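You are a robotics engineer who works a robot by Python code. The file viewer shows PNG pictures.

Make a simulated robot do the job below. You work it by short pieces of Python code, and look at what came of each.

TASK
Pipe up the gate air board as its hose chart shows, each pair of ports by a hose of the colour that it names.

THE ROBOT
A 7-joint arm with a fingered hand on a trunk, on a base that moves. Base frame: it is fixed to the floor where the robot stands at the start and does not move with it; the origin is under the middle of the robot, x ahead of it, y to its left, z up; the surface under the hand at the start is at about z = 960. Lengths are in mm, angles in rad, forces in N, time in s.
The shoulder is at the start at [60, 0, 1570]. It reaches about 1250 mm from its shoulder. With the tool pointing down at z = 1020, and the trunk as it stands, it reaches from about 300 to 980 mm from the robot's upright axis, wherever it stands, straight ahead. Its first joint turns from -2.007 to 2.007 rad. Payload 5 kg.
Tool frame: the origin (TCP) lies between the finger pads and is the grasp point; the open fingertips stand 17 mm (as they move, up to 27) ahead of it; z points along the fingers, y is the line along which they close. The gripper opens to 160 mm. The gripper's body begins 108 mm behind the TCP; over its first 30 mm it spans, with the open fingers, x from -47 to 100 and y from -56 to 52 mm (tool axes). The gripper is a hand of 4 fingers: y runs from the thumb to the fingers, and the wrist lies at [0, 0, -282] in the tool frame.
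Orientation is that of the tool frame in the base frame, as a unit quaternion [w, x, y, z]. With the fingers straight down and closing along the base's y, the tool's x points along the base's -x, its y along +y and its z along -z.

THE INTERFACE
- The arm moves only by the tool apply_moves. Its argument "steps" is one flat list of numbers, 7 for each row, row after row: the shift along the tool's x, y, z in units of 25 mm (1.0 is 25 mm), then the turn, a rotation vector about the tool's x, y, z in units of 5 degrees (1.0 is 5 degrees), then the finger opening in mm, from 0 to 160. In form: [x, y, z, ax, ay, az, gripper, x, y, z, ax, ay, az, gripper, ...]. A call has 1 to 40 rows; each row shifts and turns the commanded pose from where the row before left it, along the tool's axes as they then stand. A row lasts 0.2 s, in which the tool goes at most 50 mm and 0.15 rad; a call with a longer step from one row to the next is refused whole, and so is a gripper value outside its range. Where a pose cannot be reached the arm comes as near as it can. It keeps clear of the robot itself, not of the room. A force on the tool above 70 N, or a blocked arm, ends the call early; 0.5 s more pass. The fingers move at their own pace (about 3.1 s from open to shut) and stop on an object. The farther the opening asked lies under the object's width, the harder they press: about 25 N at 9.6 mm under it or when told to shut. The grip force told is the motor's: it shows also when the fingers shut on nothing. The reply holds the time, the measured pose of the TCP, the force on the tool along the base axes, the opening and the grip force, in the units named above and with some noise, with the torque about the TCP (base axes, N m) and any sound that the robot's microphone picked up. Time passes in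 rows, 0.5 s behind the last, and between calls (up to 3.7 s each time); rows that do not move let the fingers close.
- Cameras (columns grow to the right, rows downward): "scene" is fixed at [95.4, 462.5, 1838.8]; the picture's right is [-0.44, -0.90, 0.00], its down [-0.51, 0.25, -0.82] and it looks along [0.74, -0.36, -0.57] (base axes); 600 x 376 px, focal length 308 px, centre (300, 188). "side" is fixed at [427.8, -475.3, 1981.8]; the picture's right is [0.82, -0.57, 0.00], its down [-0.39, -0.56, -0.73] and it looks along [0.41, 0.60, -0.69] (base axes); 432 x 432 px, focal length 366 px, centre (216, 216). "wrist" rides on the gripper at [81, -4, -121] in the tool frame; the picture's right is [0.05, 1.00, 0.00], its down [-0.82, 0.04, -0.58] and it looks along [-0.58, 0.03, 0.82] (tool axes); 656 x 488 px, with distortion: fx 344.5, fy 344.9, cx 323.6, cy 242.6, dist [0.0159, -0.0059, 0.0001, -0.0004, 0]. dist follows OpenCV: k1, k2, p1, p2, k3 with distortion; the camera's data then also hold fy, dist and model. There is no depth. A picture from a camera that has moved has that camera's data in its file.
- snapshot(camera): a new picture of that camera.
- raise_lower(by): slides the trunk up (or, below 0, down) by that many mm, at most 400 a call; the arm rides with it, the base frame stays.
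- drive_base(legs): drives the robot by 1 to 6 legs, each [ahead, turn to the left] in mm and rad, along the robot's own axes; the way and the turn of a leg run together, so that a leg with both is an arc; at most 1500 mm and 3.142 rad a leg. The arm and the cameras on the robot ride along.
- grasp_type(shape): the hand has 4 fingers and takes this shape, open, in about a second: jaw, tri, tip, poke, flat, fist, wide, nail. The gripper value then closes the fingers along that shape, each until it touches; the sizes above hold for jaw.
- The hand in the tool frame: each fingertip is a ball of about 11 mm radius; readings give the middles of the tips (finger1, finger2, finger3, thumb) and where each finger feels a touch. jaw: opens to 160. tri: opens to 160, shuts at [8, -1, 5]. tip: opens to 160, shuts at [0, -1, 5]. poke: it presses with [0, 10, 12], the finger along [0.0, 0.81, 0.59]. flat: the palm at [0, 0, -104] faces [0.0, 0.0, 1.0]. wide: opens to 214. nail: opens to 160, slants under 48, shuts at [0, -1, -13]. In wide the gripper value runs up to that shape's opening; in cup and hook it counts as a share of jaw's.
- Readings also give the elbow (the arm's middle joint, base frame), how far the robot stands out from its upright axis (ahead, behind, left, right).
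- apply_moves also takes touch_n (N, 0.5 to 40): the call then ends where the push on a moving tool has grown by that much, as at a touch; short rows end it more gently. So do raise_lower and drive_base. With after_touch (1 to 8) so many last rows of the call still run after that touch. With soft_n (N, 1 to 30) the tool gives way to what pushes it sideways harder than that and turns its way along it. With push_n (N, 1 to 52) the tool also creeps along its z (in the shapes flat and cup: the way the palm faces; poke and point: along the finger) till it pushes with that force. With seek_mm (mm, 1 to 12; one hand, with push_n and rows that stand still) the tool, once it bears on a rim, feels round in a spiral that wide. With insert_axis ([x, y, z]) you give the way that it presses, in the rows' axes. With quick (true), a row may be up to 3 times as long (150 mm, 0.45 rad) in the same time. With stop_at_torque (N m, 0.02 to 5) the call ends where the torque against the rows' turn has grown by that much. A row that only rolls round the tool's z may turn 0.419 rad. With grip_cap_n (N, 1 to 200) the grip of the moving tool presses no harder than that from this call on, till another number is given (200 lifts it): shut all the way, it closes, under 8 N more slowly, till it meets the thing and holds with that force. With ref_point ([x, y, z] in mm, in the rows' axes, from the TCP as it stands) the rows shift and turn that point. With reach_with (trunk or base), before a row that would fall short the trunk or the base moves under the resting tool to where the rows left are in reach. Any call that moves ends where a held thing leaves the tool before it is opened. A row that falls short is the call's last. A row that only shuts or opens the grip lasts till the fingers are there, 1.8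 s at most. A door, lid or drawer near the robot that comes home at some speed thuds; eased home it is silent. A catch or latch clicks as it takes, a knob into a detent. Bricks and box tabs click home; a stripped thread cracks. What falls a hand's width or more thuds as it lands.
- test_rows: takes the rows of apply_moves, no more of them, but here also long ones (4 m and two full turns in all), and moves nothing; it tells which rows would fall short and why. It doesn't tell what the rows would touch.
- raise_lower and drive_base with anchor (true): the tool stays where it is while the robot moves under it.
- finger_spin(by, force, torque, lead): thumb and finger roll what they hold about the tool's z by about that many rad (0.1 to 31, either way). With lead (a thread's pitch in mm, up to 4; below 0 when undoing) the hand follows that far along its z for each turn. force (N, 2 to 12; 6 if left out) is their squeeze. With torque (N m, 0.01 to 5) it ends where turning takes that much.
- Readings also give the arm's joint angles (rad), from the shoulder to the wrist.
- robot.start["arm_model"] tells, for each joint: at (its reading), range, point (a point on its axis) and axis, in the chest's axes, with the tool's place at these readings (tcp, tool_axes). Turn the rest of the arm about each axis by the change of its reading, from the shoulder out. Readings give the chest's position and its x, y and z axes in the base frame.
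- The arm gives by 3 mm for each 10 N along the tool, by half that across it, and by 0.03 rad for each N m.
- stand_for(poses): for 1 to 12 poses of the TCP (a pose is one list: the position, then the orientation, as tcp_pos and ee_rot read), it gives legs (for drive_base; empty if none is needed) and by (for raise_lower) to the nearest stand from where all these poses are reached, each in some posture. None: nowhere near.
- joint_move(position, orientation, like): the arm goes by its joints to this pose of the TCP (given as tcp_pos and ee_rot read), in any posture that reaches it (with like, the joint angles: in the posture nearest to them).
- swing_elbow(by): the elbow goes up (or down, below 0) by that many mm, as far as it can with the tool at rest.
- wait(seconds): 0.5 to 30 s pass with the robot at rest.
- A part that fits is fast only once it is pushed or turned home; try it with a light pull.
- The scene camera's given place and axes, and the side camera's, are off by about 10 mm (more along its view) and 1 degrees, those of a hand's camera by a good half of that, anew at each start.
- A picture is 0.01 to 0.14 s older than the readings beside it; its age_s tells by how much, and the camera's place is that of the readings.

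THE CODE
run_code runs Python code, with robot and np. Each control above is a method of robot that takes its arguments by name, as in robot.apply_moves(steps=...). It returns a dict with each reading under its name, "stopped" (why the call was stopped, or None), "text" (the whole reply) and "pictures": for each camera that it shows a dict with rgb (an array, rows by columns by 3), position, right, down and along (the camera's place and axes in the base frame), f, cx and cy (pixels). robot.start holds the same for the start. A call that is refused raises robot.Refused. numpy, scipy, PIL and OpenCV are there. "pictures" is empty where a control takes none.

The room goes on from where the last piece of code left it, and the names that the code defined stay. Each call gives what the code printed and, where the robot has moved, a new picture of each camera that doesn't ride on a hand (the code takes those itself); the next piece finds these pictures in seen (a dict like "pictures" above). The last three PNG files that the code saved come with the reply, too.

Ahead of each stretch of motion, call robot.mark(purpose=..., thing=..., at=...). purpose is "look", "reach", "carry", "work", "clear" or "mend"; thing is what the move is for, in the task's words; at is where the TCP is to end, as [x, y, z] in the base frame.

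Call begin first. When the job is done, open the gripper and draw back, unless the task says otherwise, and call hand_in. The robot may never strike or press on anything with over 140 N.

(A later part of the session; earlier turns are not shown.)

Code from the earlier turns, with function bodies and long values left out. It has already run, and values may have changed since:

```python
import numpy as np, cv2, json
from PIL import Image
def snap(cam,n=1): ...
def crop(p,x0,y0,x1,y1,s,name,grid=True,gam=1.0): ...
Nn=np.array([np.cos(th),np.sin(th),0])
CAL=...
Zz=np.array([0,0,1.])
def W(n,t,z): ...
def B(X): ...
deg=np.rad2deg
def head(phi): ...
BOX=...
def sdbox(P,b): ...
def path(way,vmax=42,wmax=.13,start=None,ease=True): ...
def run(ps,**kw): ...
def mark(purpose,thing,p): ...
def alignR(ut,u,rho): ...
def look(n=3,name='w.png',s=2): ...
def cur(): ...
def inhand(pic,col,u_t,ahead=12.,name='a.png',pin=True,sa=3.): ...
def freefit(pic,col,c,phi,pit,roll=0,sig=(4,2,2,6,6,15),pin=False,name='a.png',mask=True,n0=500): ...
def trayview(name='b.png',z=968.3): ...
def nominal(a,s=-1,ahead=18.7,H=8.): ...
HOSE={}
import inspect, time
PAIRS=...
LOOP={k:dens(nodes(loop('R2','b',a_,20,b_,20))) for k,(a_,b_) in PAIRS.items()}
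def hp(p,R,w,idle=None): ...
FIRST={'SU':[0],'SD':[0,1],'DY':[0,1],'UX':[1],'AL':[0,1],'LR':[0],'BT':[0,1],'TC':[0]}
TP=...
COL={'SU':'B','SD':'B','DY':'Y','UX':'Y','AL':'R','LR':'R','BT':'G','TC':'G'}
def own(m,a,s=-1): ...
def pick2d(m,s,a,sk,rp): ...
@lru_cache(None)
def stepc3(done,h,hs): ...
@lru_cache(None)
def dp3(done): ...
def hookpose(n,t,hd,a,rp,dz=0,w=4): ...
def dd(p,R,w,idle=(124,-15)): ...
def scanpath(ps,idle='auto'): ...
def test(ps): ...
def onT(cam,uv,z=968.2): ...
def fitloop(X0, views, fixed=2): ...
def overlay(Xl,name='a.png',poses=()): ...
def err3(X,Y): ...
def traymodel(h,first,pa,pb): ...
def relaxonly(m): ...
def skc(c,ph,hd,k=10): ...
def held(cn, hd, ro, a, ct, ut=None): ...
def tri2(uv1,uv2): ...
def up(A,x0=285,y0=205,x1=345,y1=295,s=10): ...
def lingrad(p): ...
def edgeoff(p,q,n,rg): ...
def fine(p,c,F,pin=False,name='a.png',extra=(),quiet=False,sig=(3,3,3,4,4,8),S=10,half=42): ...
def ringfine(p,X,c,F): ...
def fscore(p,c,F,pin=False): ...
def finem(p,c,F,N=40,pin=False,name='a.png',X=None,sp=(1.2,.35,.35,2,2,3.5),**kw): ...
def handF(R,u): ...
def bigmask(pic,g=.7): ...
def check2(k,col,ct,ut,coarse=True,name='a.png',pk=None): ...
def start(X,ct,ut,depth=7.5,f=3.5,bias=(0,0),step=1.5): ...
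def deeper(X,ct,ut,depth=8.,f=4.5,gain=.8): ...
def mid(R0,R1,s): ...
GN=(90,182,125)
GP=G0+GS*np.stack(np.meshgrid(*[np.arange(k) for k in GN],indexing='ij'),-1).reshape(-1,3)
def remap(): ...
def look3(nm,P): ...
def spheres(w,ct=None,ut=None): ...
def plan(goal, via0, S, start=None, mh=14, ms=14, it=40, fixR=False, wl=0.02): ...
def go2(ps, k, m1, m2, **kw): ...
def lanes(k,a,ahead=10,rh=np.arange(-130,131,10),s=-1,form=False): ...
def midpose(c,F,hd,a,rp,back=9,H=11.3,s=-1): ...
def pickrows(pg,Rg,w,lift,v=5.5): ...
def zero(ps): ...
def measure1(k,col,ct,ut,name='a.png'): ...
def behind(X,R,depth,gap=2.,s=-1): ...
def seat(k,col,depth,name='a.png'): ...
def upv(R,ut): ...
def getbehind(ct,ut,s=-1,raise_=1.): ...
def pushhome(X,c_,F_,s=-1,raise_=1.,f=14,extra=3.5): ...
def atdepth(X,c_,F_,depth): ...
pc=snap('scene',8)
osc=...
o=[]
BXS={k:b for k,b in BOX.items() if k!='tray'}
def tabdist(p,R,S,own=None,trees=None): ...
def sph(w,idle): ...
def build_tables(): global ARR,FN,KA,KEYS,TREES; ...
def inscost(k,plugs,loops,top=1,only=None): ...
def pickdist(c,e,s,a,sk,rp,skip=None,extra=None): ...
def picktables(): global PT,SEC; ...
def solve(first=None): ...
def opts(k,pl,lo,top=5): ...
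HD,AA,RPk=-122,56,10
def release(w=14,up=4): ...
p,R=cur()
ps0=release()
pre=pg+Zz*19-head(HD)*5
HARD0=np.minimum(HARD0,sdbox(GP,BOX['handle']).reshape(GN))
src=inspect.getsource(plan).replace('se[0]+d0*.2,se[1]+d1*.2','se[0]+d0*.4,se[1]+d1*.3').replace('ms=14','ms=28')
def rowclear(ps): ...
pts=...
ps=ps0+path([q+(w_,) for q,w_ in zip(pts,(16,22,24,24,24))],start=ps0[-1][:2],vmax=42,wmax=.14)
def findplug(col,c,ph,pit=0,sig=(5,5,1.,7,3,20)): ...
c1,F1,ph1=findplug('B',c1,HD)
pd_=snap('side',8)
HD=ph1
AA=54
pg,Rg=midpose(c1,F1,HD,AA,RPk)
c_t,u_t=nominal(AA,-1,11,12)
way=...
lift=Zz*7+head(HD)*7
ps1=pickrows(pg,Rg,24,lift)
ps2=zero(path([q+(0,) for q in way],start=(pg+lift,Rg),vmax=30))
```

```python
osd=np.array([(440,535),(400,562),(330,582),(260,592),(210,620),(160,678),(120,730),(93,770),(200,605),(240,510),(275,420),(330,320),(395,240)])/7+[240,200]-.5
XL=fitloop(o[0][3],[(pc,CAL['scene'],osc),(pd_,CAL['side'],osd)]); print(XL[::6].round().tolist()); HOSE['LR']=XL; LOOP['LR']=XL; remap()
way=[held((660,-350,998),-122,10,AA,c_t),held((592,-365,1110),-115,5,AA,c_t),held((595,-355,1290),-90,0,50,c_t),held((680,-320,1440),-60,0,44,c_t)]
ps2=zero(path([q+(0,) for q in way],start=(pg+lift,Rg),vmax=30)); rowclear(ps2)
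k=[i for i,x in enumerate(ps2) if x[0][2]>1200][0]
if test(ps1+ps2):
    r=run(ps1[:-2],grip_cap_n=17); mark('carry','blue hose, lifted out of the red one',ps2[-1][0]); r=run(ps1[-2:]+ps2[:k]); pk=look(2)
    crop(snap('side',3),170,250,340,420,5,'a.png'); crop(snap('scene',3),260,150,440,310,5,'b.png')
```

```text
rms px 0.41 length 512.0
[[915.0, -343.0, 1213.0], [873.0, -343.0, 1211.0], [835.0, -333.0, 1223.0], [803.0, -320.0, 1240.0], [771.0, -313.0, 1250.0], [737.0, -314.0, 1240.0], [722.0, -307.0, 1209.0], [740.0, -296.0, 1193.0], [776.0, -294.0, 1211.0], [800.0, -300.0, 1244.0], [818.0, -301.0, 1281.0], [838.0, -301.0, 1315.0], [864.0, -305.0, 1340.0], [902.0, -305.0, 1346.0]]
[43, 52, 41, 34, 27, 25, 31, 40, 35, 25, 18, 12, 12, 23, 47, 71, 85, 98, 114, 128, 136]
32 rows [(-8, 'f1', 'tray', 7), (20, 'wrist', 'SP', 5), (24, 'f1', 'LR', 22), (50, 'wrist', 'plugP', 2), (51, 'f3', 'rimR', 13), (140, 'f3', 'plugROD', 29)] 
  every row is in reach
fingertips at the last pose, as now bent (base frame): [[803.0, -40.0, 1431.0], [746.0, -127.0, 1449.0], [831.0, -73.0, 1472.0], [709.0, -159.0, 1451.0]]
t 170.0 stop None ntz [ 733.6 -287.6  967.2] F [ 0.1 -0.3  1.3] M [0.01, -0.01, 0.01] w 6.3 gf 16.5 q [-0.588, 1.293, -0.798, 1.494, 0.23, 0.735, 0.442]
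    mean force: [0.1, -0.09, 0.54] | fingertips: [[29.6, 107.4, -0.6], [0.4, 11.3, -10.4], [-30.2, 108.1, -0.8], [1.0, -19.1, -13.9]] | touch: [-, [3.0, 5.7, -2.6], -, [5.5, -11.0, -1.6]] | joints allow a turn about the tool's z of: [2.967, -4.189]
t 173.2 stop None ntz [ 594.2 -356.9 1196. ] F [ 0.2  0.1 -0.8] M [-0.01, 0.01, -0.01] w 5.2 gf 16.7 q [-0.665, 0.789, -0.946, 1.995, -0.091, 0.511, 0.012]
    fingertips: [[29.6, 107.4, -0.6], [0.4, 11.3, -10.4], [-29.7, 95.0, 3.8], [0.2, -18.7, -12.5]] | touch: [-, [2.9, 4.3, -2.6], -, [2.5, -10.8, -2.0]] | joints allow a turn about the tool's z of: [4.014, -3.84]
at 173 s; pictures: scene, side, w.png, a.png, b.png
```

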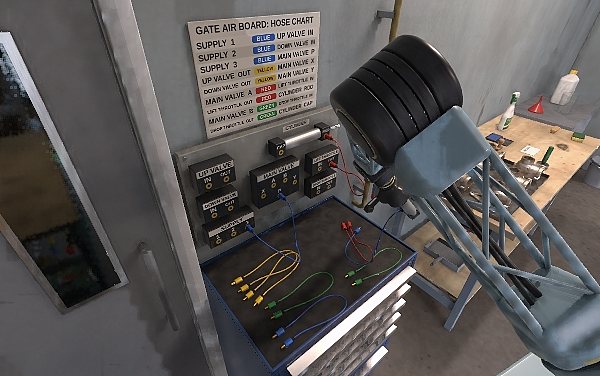

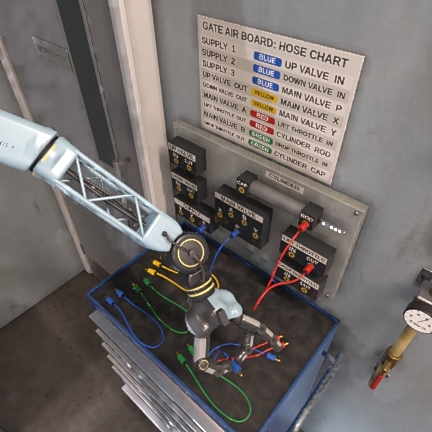

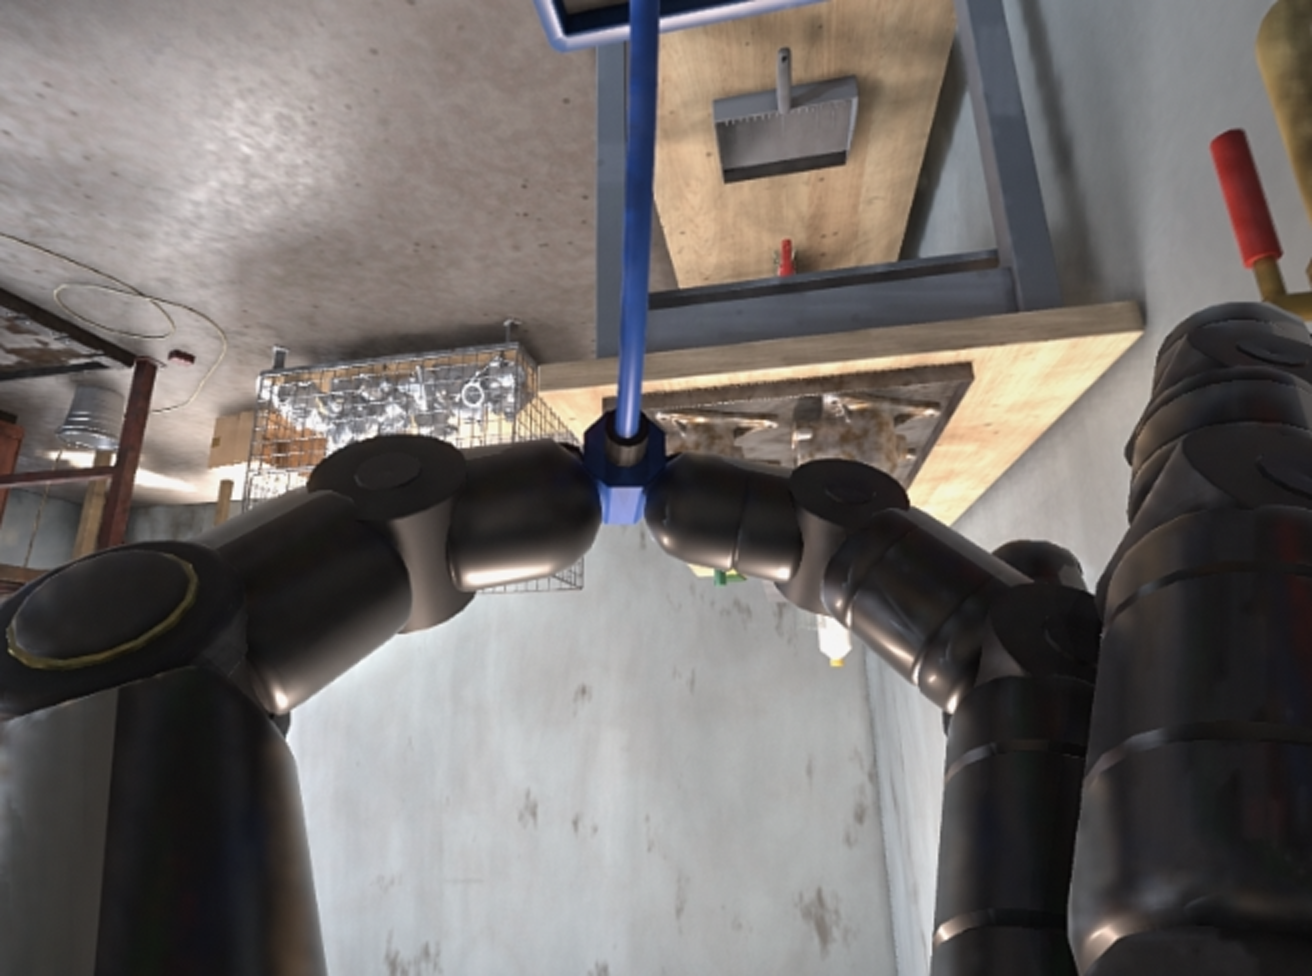

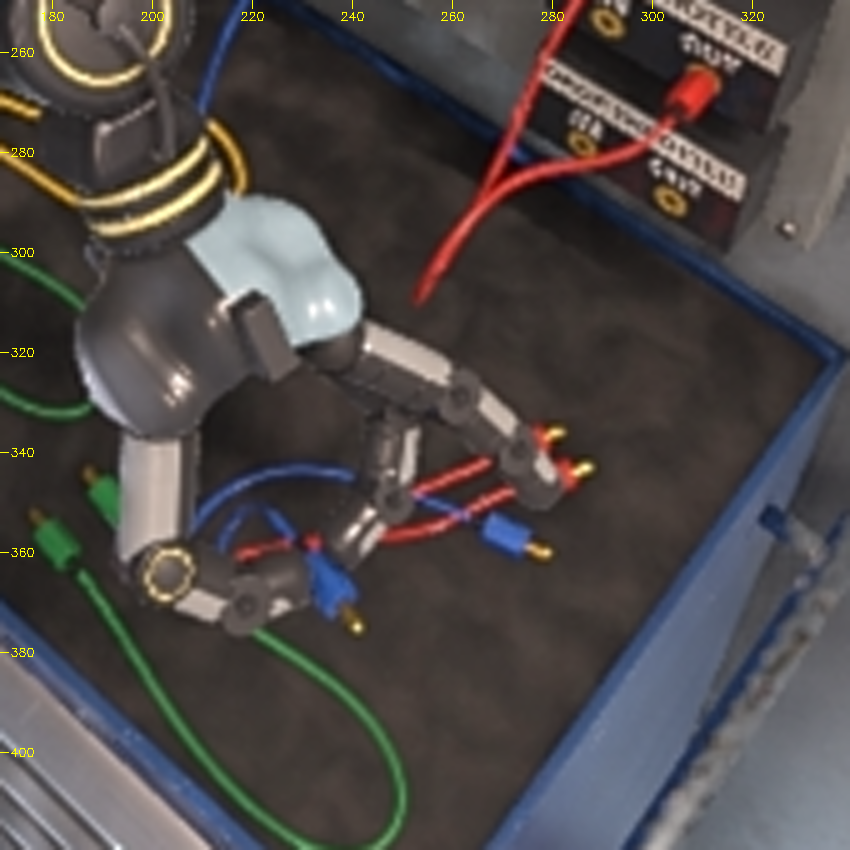

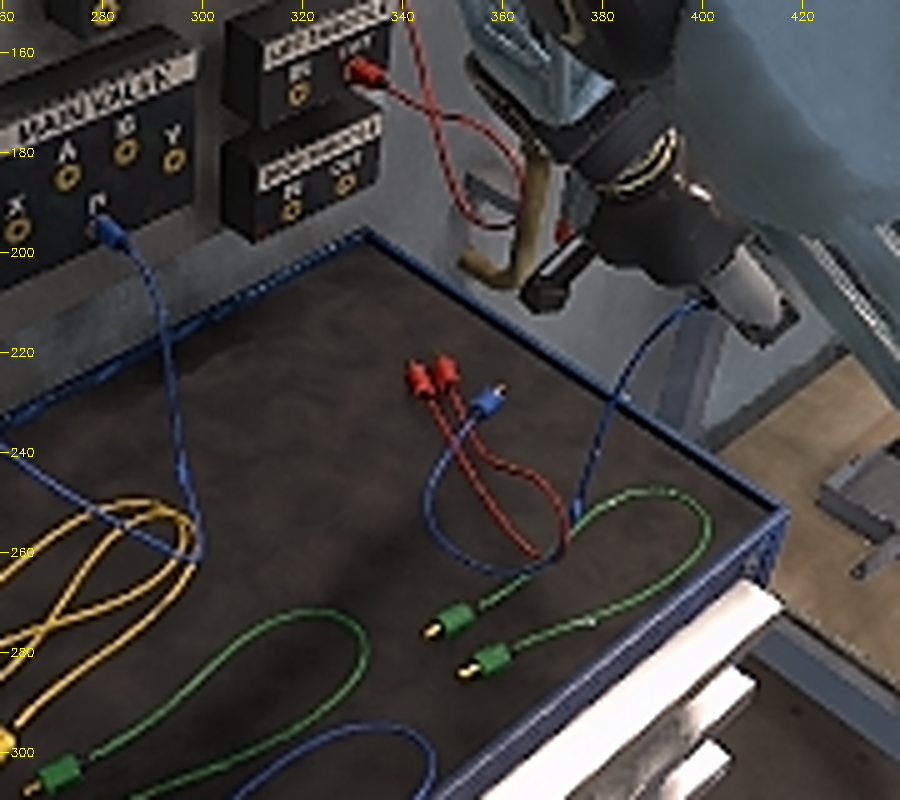

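```python
pc=snap('scene',16); pd_=snap('side',16)
a=crop(pc,330,210,400,280,12,None,gam=.8); b=crop(pd_,205,315,295,385,10,None,gam=.8)
Image.fromarray(a).save('a.png'); Image.fromarray(b).save('b.png'); trayview('c.png')
```

```text
at 173 s; pictures: a.png, b.png, c.png
```

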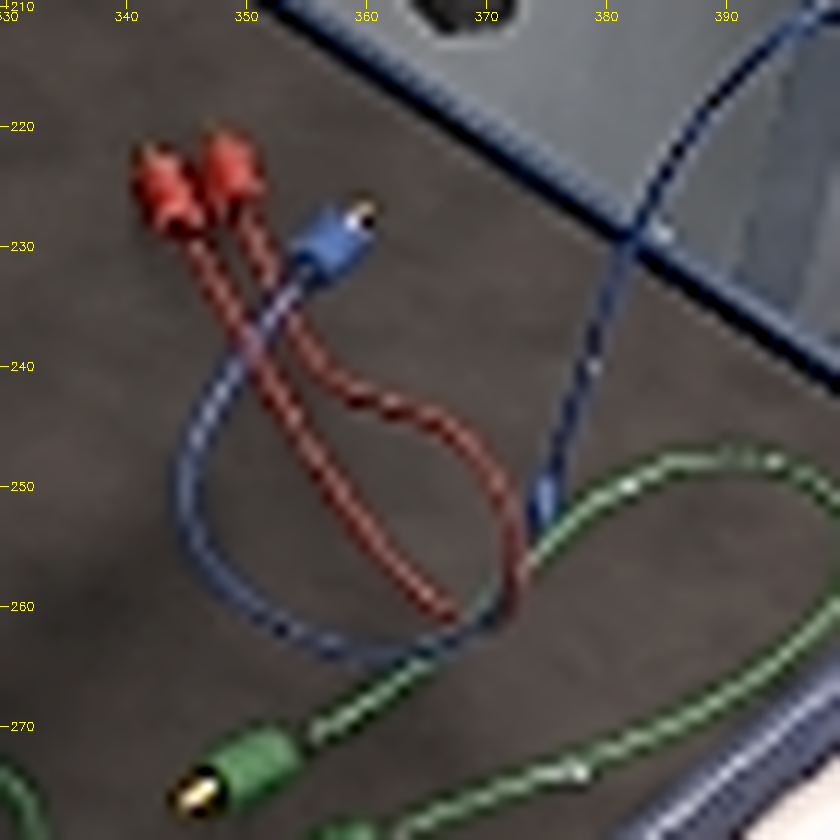

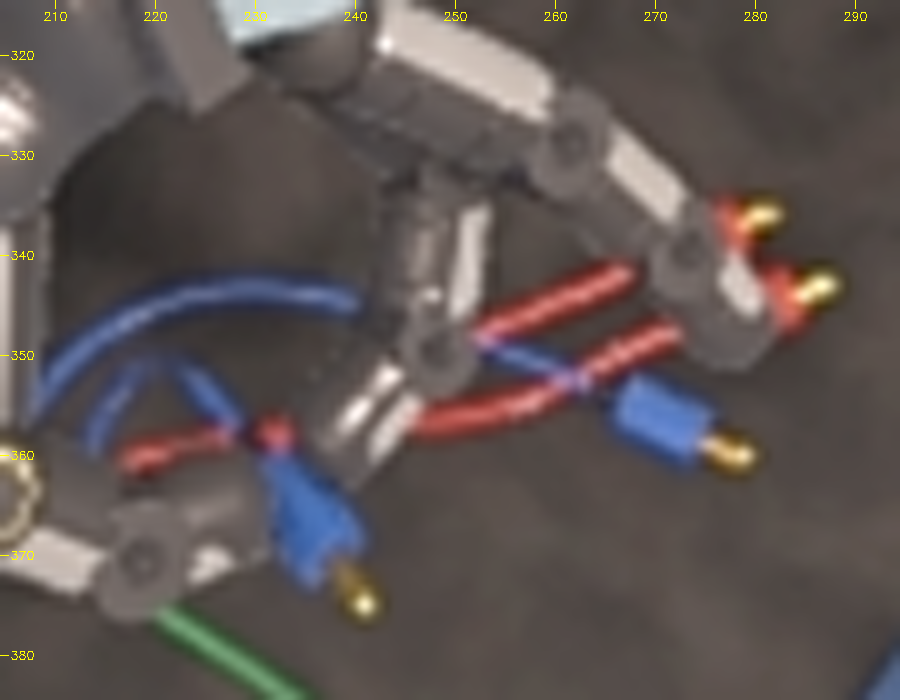

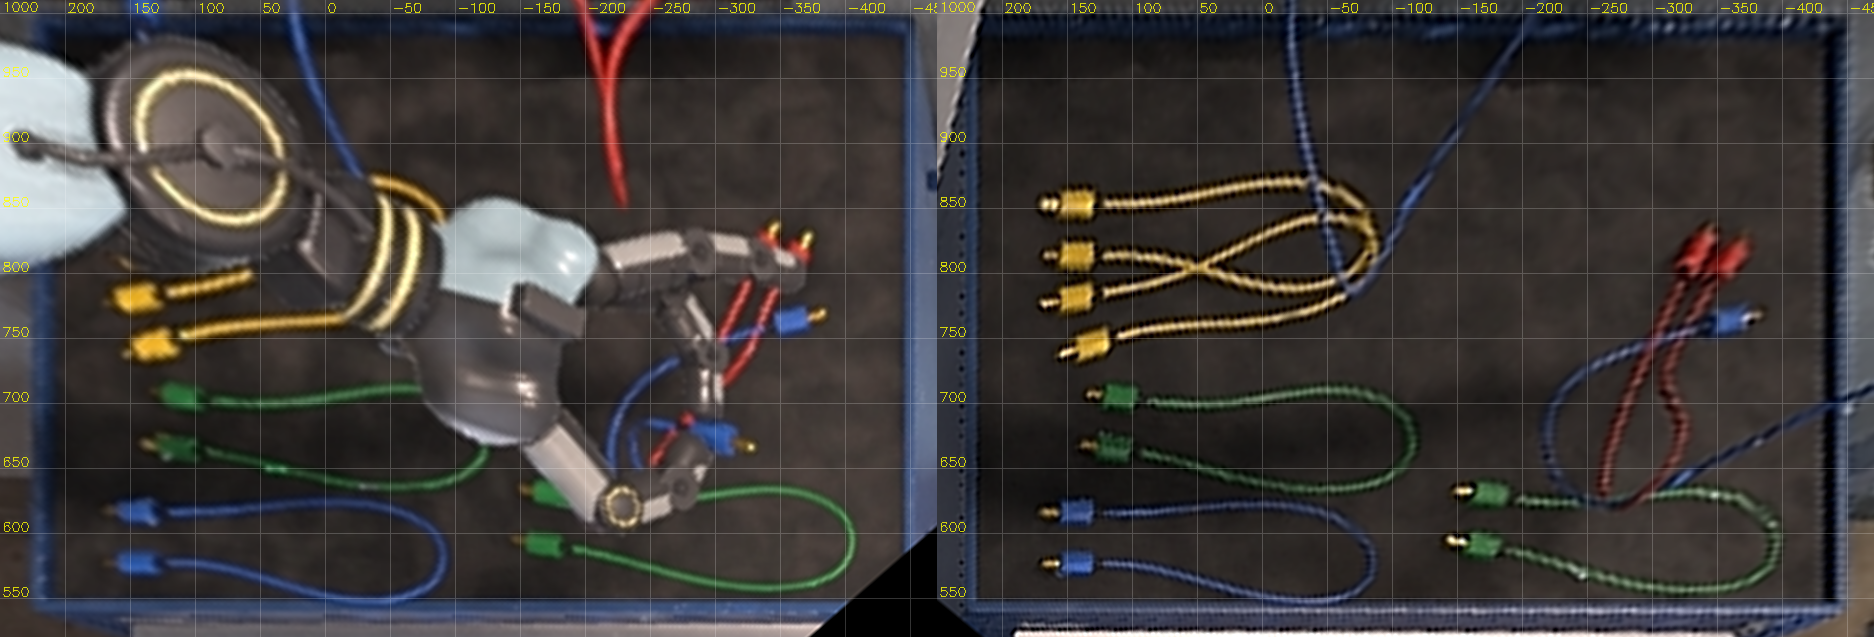

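```python
k2=[i for i,x in enumerate(ps2) if x[0][2]>1340][0]
run(ps2[k:k2+1]);
def both(box1=(320,150,440,290),box2=(190,270,320,410),s=6,n=6):
    a=crop(snap('scene',n),*box1,s,None,gam=.85); b=crop(snap('side',n),*box2,s,None,gam=.85); h=max(a.shape[0],b.shape[0])
    Image.fromarray(np.hstack([np.pad(x,((0,h-x.shape[0]),(0,0),(0,0))) for x in(a,b)])).save('a.png')
both()
```

```text
t 175.0 stop None ntz [ 635.5 -335.2 1360.4] F [-0.1 -0.8 -1.5] M [0.0, -0.08, 0.04] w 5.3 gf 17.3 q [-0.897, 0.496, -1.129, 2.035, -0.375, 0.463, -0.258]
    fingertips: [[29.6, 107.4, -0.6], [0.4, 11.3, -10.4], [-29.7, 95.0, 3.8], [0.3, -19.8, -14.3]] | touch: [-, [3.0, 5.2, -1.7], -, [2.3, -10.7, -2.1]] | joints allow a turn about the tool's z of: [4.538, -3.142]
at 175 s; pictures: scene, side, a.png
```

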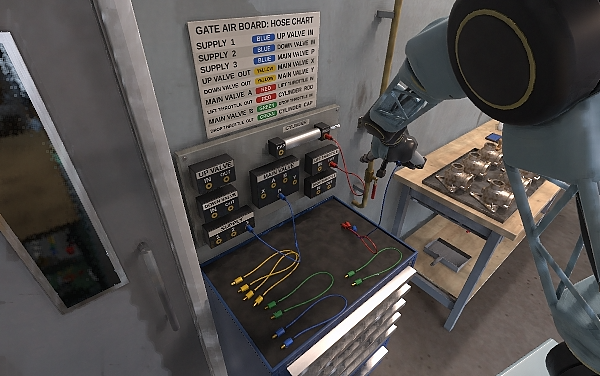

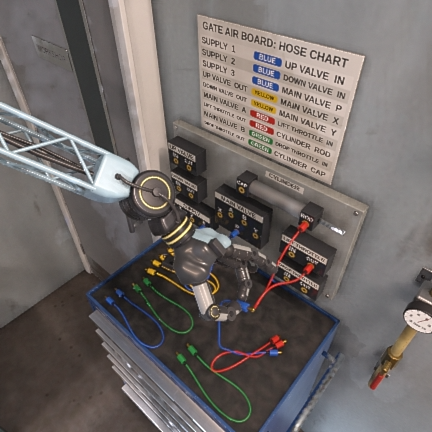

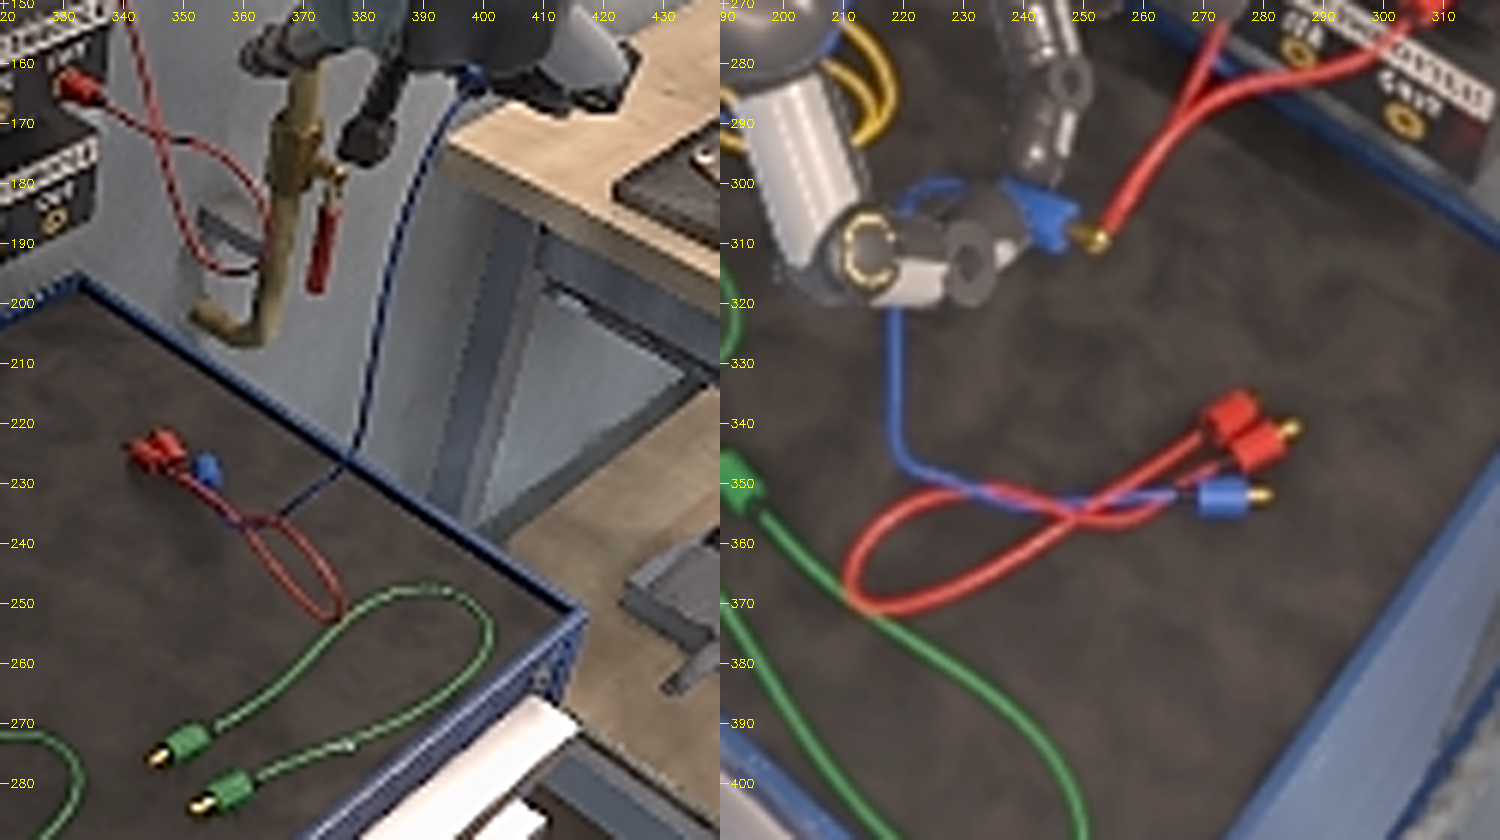

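```python
ps3=zero(path([held((680,-322,1455),-62,0,44,c_t)+(0,)],vmax=16)); run(ps3); both()
```

```text
t 177.7 stop None ntz [ 676.8 -319.  1456.5] F [-0.3 -0.1  0. ] M [0.0, -0.01, 0.02] w 5.2 gf 17.5 q [-0.979, 0.332, -1.157, 1.96, -0.503, 0.487, -0.403]
    fingertips: [[29.6, 107.4, -0.6], [0.4, 11.3, -10.4], [-29.7, 95.0, 3.8], [0.3, -19.8, -14.3]] | touch: [-, [3.2, 4.5, -2.4], -, [3.1, -9.8, -2.2]] | joints allow a turn about the tool's z of: [4.712, -2.793]
at 178 s; pictures: scene, side, a.png
```

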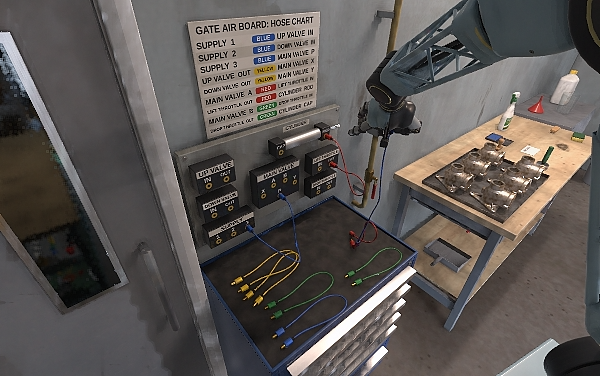

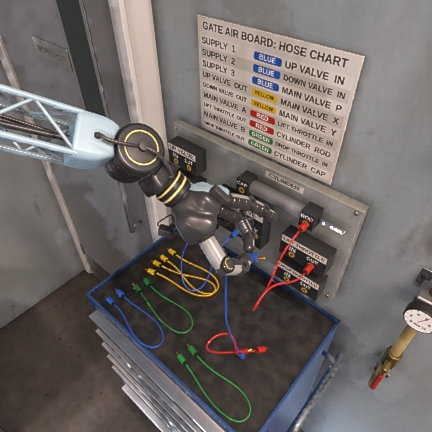

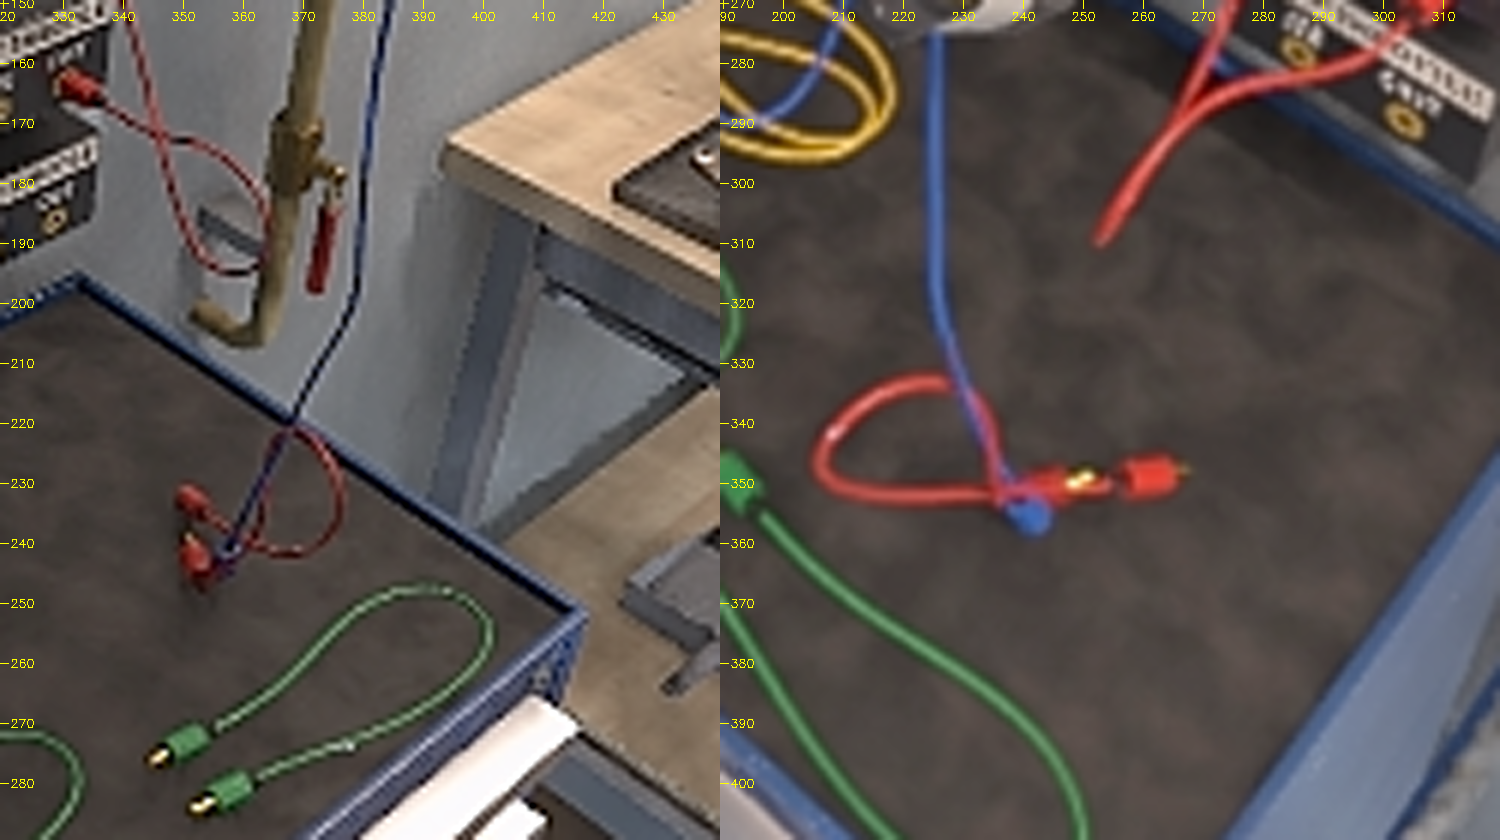

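```python
both((340,208,385,258),(200,322,275,372),s=14,n=20)
pc=snap('scene',3); pd_=snap('side',3)
print('blue plug',tri2((357,242),(241,355)),'red near',tri2((352,243),(243,350)),'red far',tri2((351,232),(261,348)),'top',tri2((368,220.5),(227,333)))
```

```text
blue plug [ 708. -295.  981.] red near [ 727. -287.  968.] red far [ 765. -324.  974.] top [ 666. -274. 1133.]
at 178 s; pictures: a.png
```

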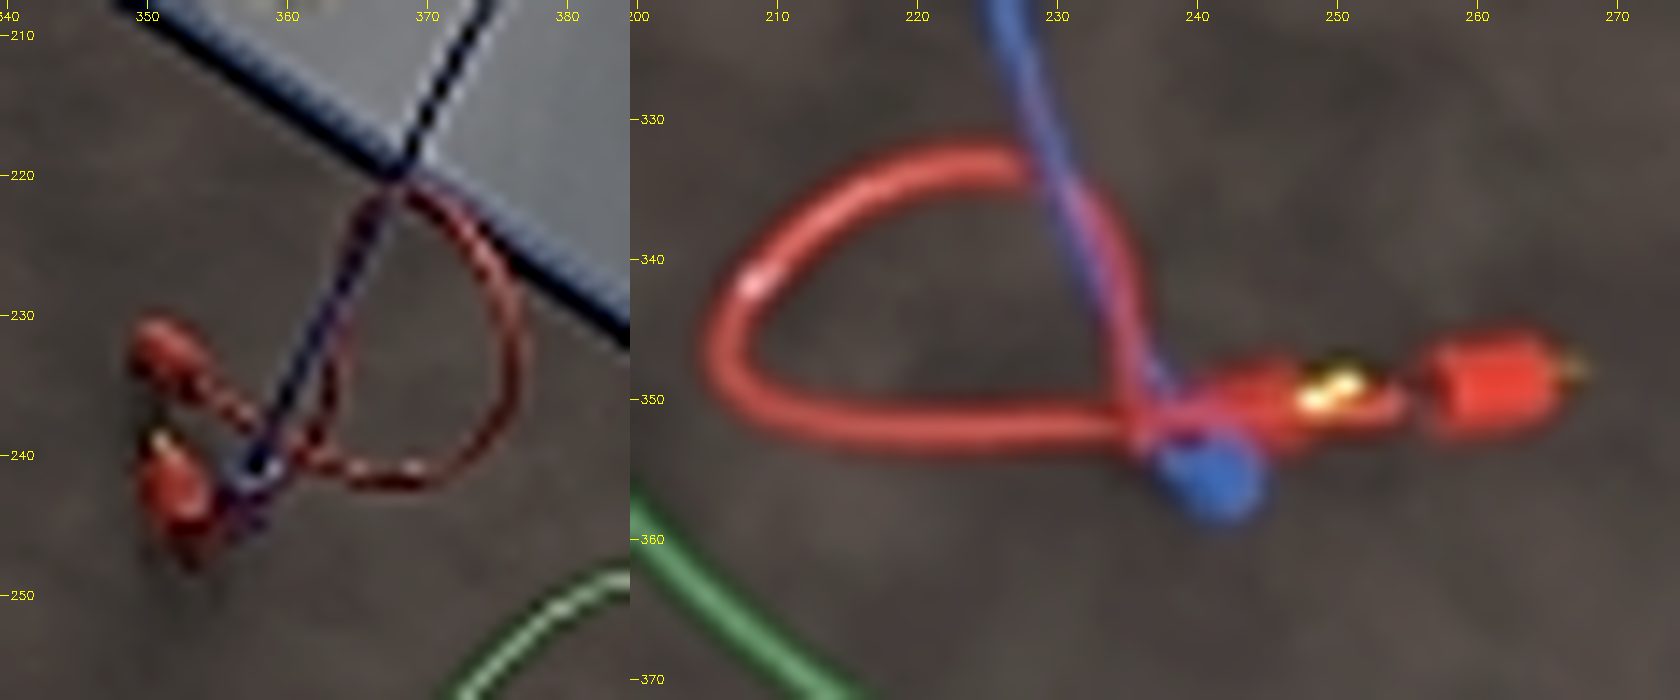

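```python
ps3=zero(path([held((700,-322,1530),-55,0,40,c_t)+(0,)],vmax=16)); 
if test(ps3): run(ps3); both((335,185,395,260),(195,300,280,375),s=10,n=8)
```

```text
7 rows [(99, 'f2', 'tray', 0), (134, 'f1', 'LR', 0), (153, 'f1', 'plugROD', 0), (317, 'f1', 'SP', 0)] 
  every row is in reach
fingertips at the last pose, as now bent (base frame): [[810.0, -48.0, 1509.0], [756.0, -127.0, 1538.0], [834.0, -84.0, 1552.0], [734.0, -149.0, 1540.0]]
t 179.6 stop None ntz [ 700.3 -316.3 1531.4] F [-0.3 -0.2 -1. ] M [0.03, -0.03, 0.02] w 5.2 gf 17.4 q [-1.051, 0.244, -1.206, 1.894, -0.576, 0.497, -0.489]
    fingertips: [[29.6, 107.4, -0.6], [0.4, 11.3, -10.4], [-29.7, 95.0, 3.8], [0.3, -19.8, -14.3]] | touch: [-, [2.6, 5.5, -1.8], -, [2.6, -9.9, -2.2]] | joints allow a turn about the tool's z of: [4.887, -2.618]
at 182 s; pictures: scene, side, a.png
```

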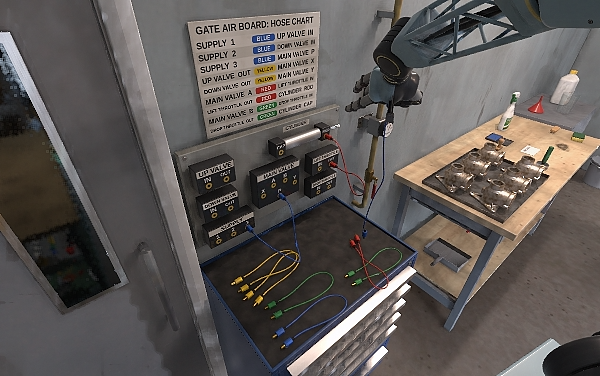

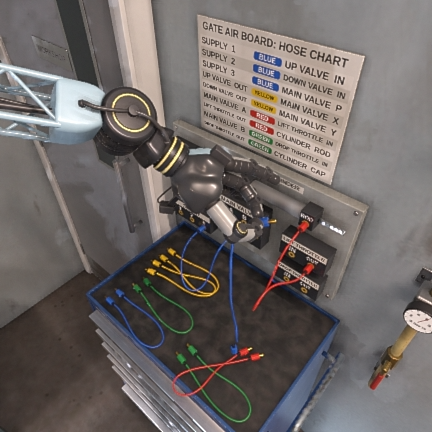

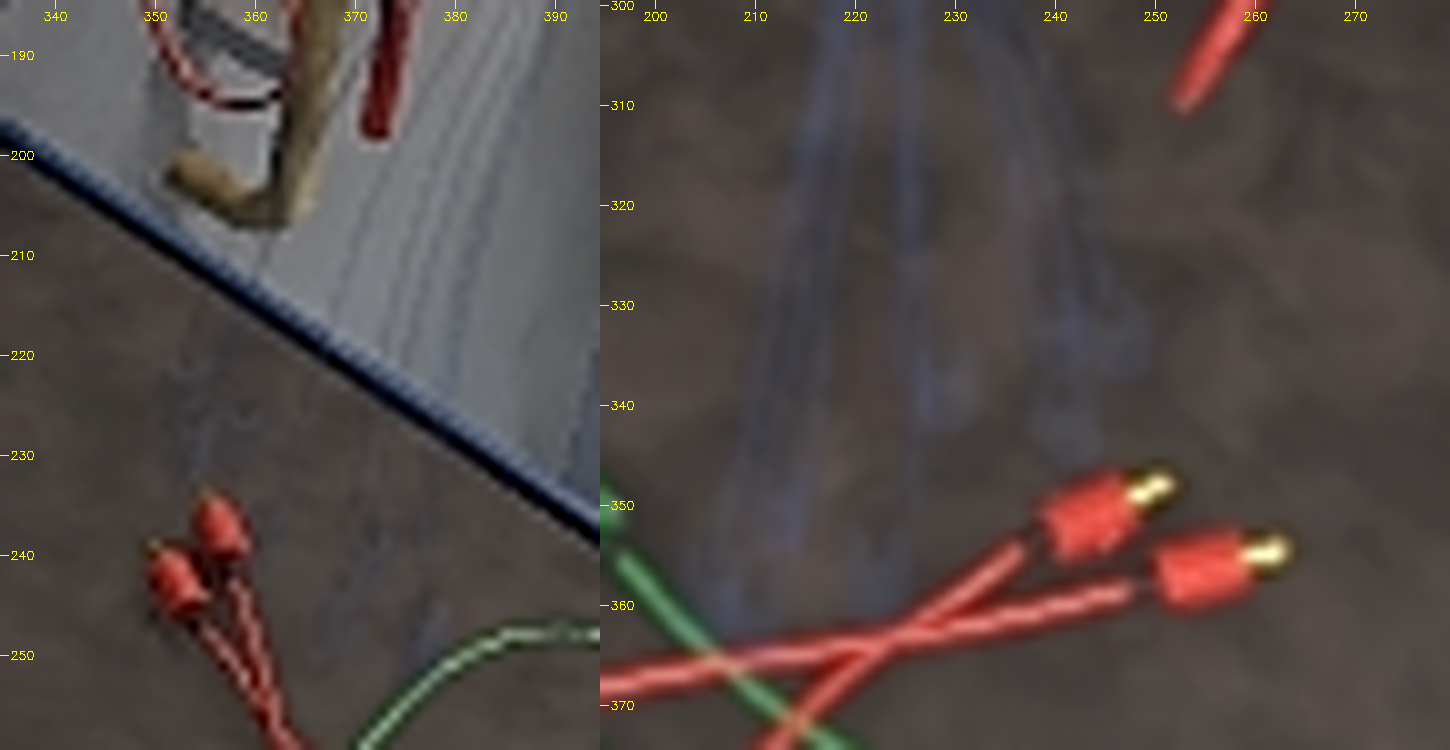

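```python
trayview('b.png'); both((335,185,395,260),(195,300,280,375),s=10,n=1)
pk=look(3); ct,ut=inhand(pk,'B',u_t,11,pin=False,name='c.png')
```

```text
plug [ 699.5 -320.4 1530.7] phi,pitch,roll [-57.3  16.6  -2.6] score 0.65 n 108 med 0.17 sd [0.3 0.2 0.  0.3 0.2 0.5]
in tool: c [-0.9 -2.5  3.8] a -56.4 skew -2.0 roll 3.3 | ahead,below,side [ 9.9 12.8  1.8] tip [-22.9  -3.4  18.4]
at 190 s; pictures: a.png, w.png, c.png
```

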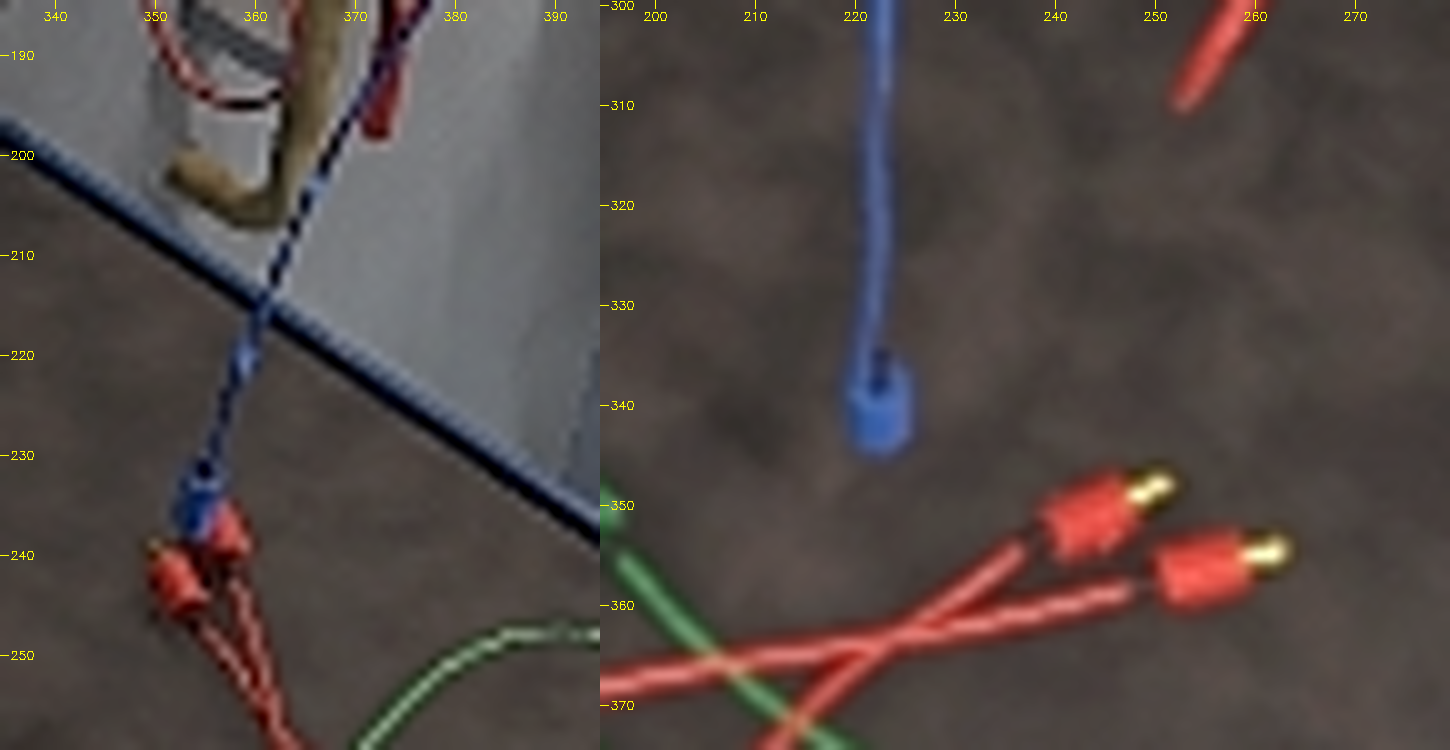

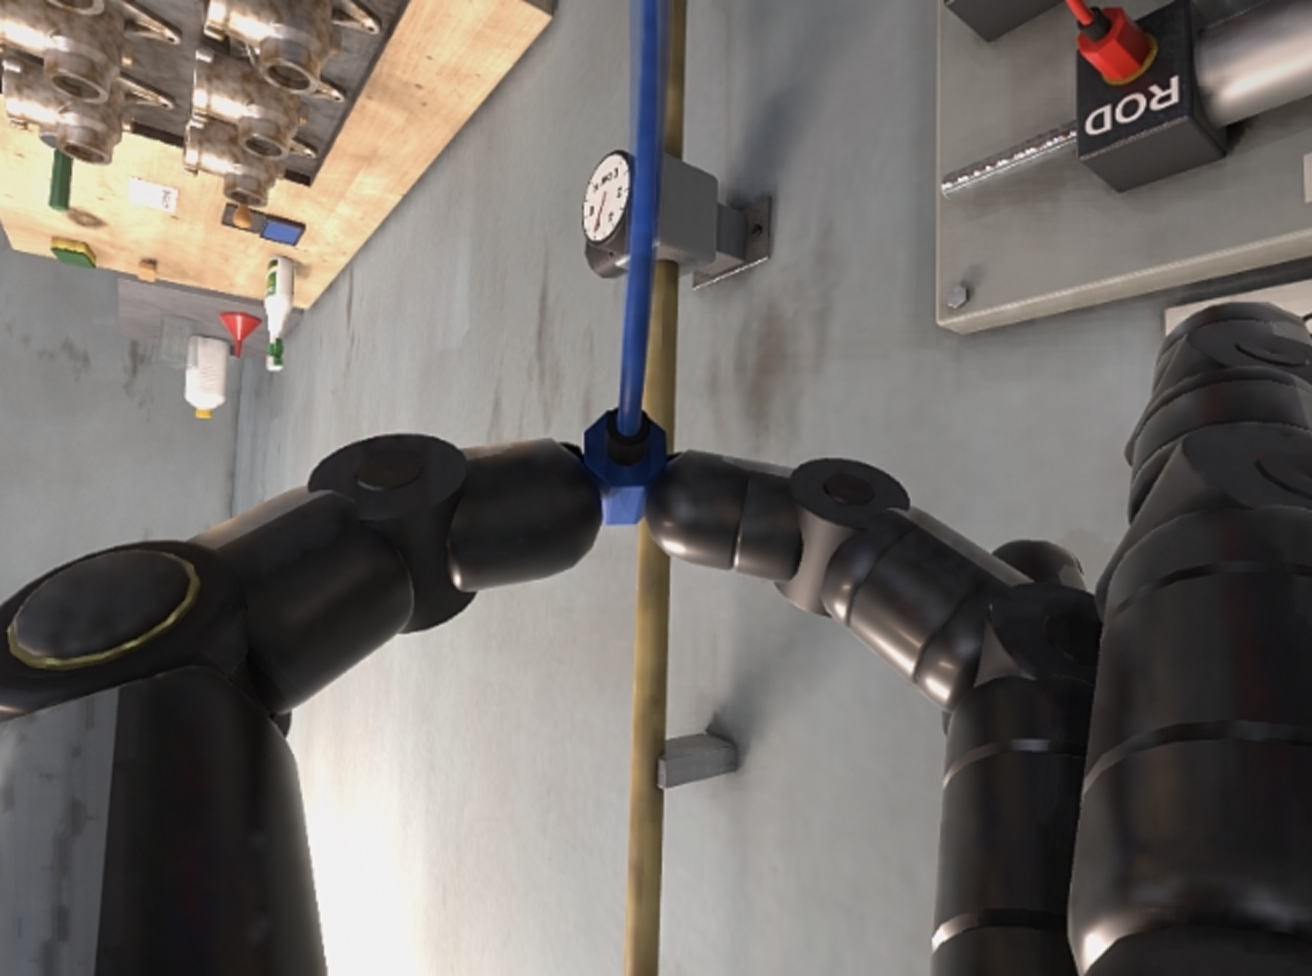

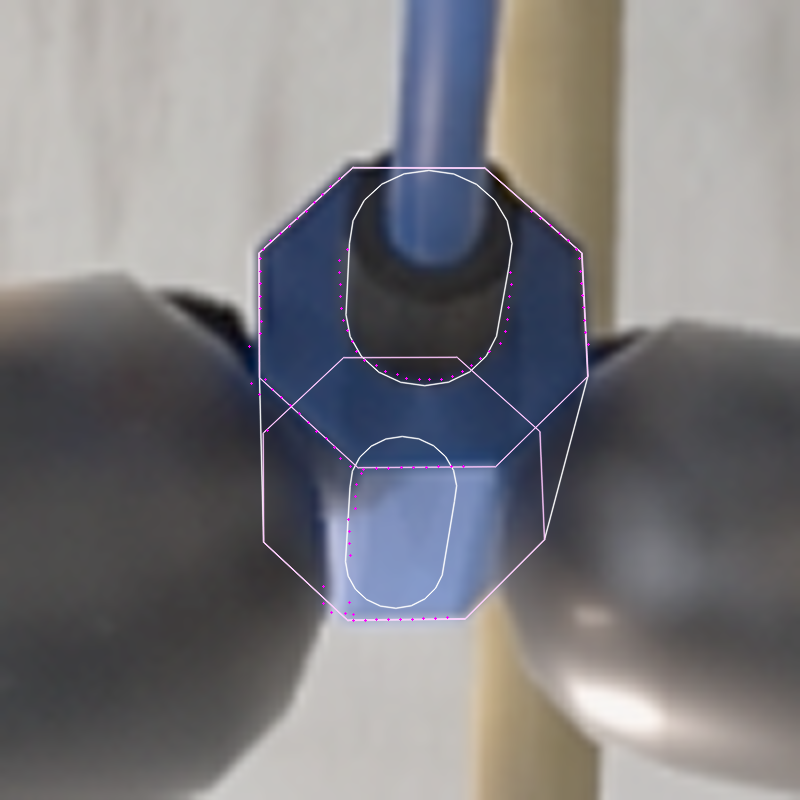

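```python
import inspect, time
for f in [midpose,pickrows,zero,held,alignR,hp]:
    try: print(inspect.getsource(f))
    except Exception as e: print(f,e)
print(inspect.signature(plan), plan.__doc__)
print(TP.keys(), TP.get('B3a'), PAIRS, COL, FIRST)
a=snap('scene',4); b=snap('side',4)
Image.fromarray(crop(a,150,60,450,376,3,None)).save('a.png'); Image.fromarray(crop(b,60,100,400,432,3,None)).save('c.png'); trayview('b.png')
p,R=cur(); print(B(p),B(p+R@ct),B(R@ut))
```

```text
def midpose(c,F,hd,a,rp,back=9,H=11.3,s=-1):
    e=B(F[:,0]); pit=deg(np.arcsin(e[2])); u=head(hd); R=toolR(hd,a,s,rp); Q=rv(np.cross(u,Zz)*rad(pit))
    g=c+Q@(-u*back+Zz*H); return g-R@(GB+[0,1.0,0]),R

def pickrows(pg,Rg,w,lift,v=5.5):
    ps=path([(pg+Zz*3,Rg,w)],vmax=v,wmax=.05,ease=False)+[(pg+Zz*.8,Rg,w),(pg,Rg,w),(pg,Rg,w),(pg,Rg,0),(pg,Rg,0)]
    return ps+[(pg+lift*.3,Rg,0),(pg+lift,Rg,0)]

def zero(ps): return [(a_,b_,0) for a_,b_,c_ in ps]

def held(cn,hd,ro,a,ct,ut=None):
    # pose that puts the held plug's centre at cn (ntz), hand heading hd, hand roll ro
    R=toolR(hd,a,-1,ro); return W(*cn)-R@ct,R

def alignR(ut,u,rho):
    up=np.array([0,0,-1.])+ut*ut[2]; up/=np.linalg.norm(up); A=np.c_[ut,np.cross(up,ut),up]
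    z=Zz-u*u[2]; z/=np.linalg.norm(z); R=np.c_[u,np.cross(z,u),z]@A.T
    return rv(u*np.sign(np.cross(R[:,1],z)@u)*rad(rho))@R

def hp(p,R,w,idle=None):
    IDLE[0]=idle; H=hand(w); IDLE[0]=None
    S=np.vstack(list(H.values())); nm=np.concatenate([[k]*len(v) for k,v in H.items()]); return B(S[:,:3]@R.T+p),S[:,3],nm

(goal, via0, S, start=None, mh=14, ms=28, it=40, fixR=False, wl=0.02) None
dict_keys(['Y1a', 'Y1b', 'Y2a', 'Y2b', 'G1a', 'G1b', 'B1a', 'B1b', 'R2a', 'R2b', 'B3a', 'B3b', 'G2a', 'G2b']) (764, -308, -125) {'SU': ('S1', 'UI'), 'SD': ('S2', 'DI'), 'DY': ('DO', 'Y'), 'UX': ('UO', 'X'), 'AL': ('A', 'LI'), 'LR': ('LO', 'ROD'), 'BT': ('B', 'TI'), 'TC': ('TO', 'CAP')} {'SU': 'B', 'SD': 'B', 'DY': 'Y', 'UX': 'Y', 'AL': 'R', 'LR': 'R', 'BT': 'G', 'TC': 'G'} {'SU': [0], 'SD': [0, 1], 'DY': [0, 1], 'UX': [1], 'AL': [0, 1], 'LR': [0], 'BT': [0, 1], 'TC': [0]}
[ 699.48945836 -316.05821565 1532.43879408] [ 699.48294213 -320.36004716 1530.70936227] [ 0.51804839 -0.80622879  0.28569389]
at 197 s; pictures: a.png, c.png, b.png
```

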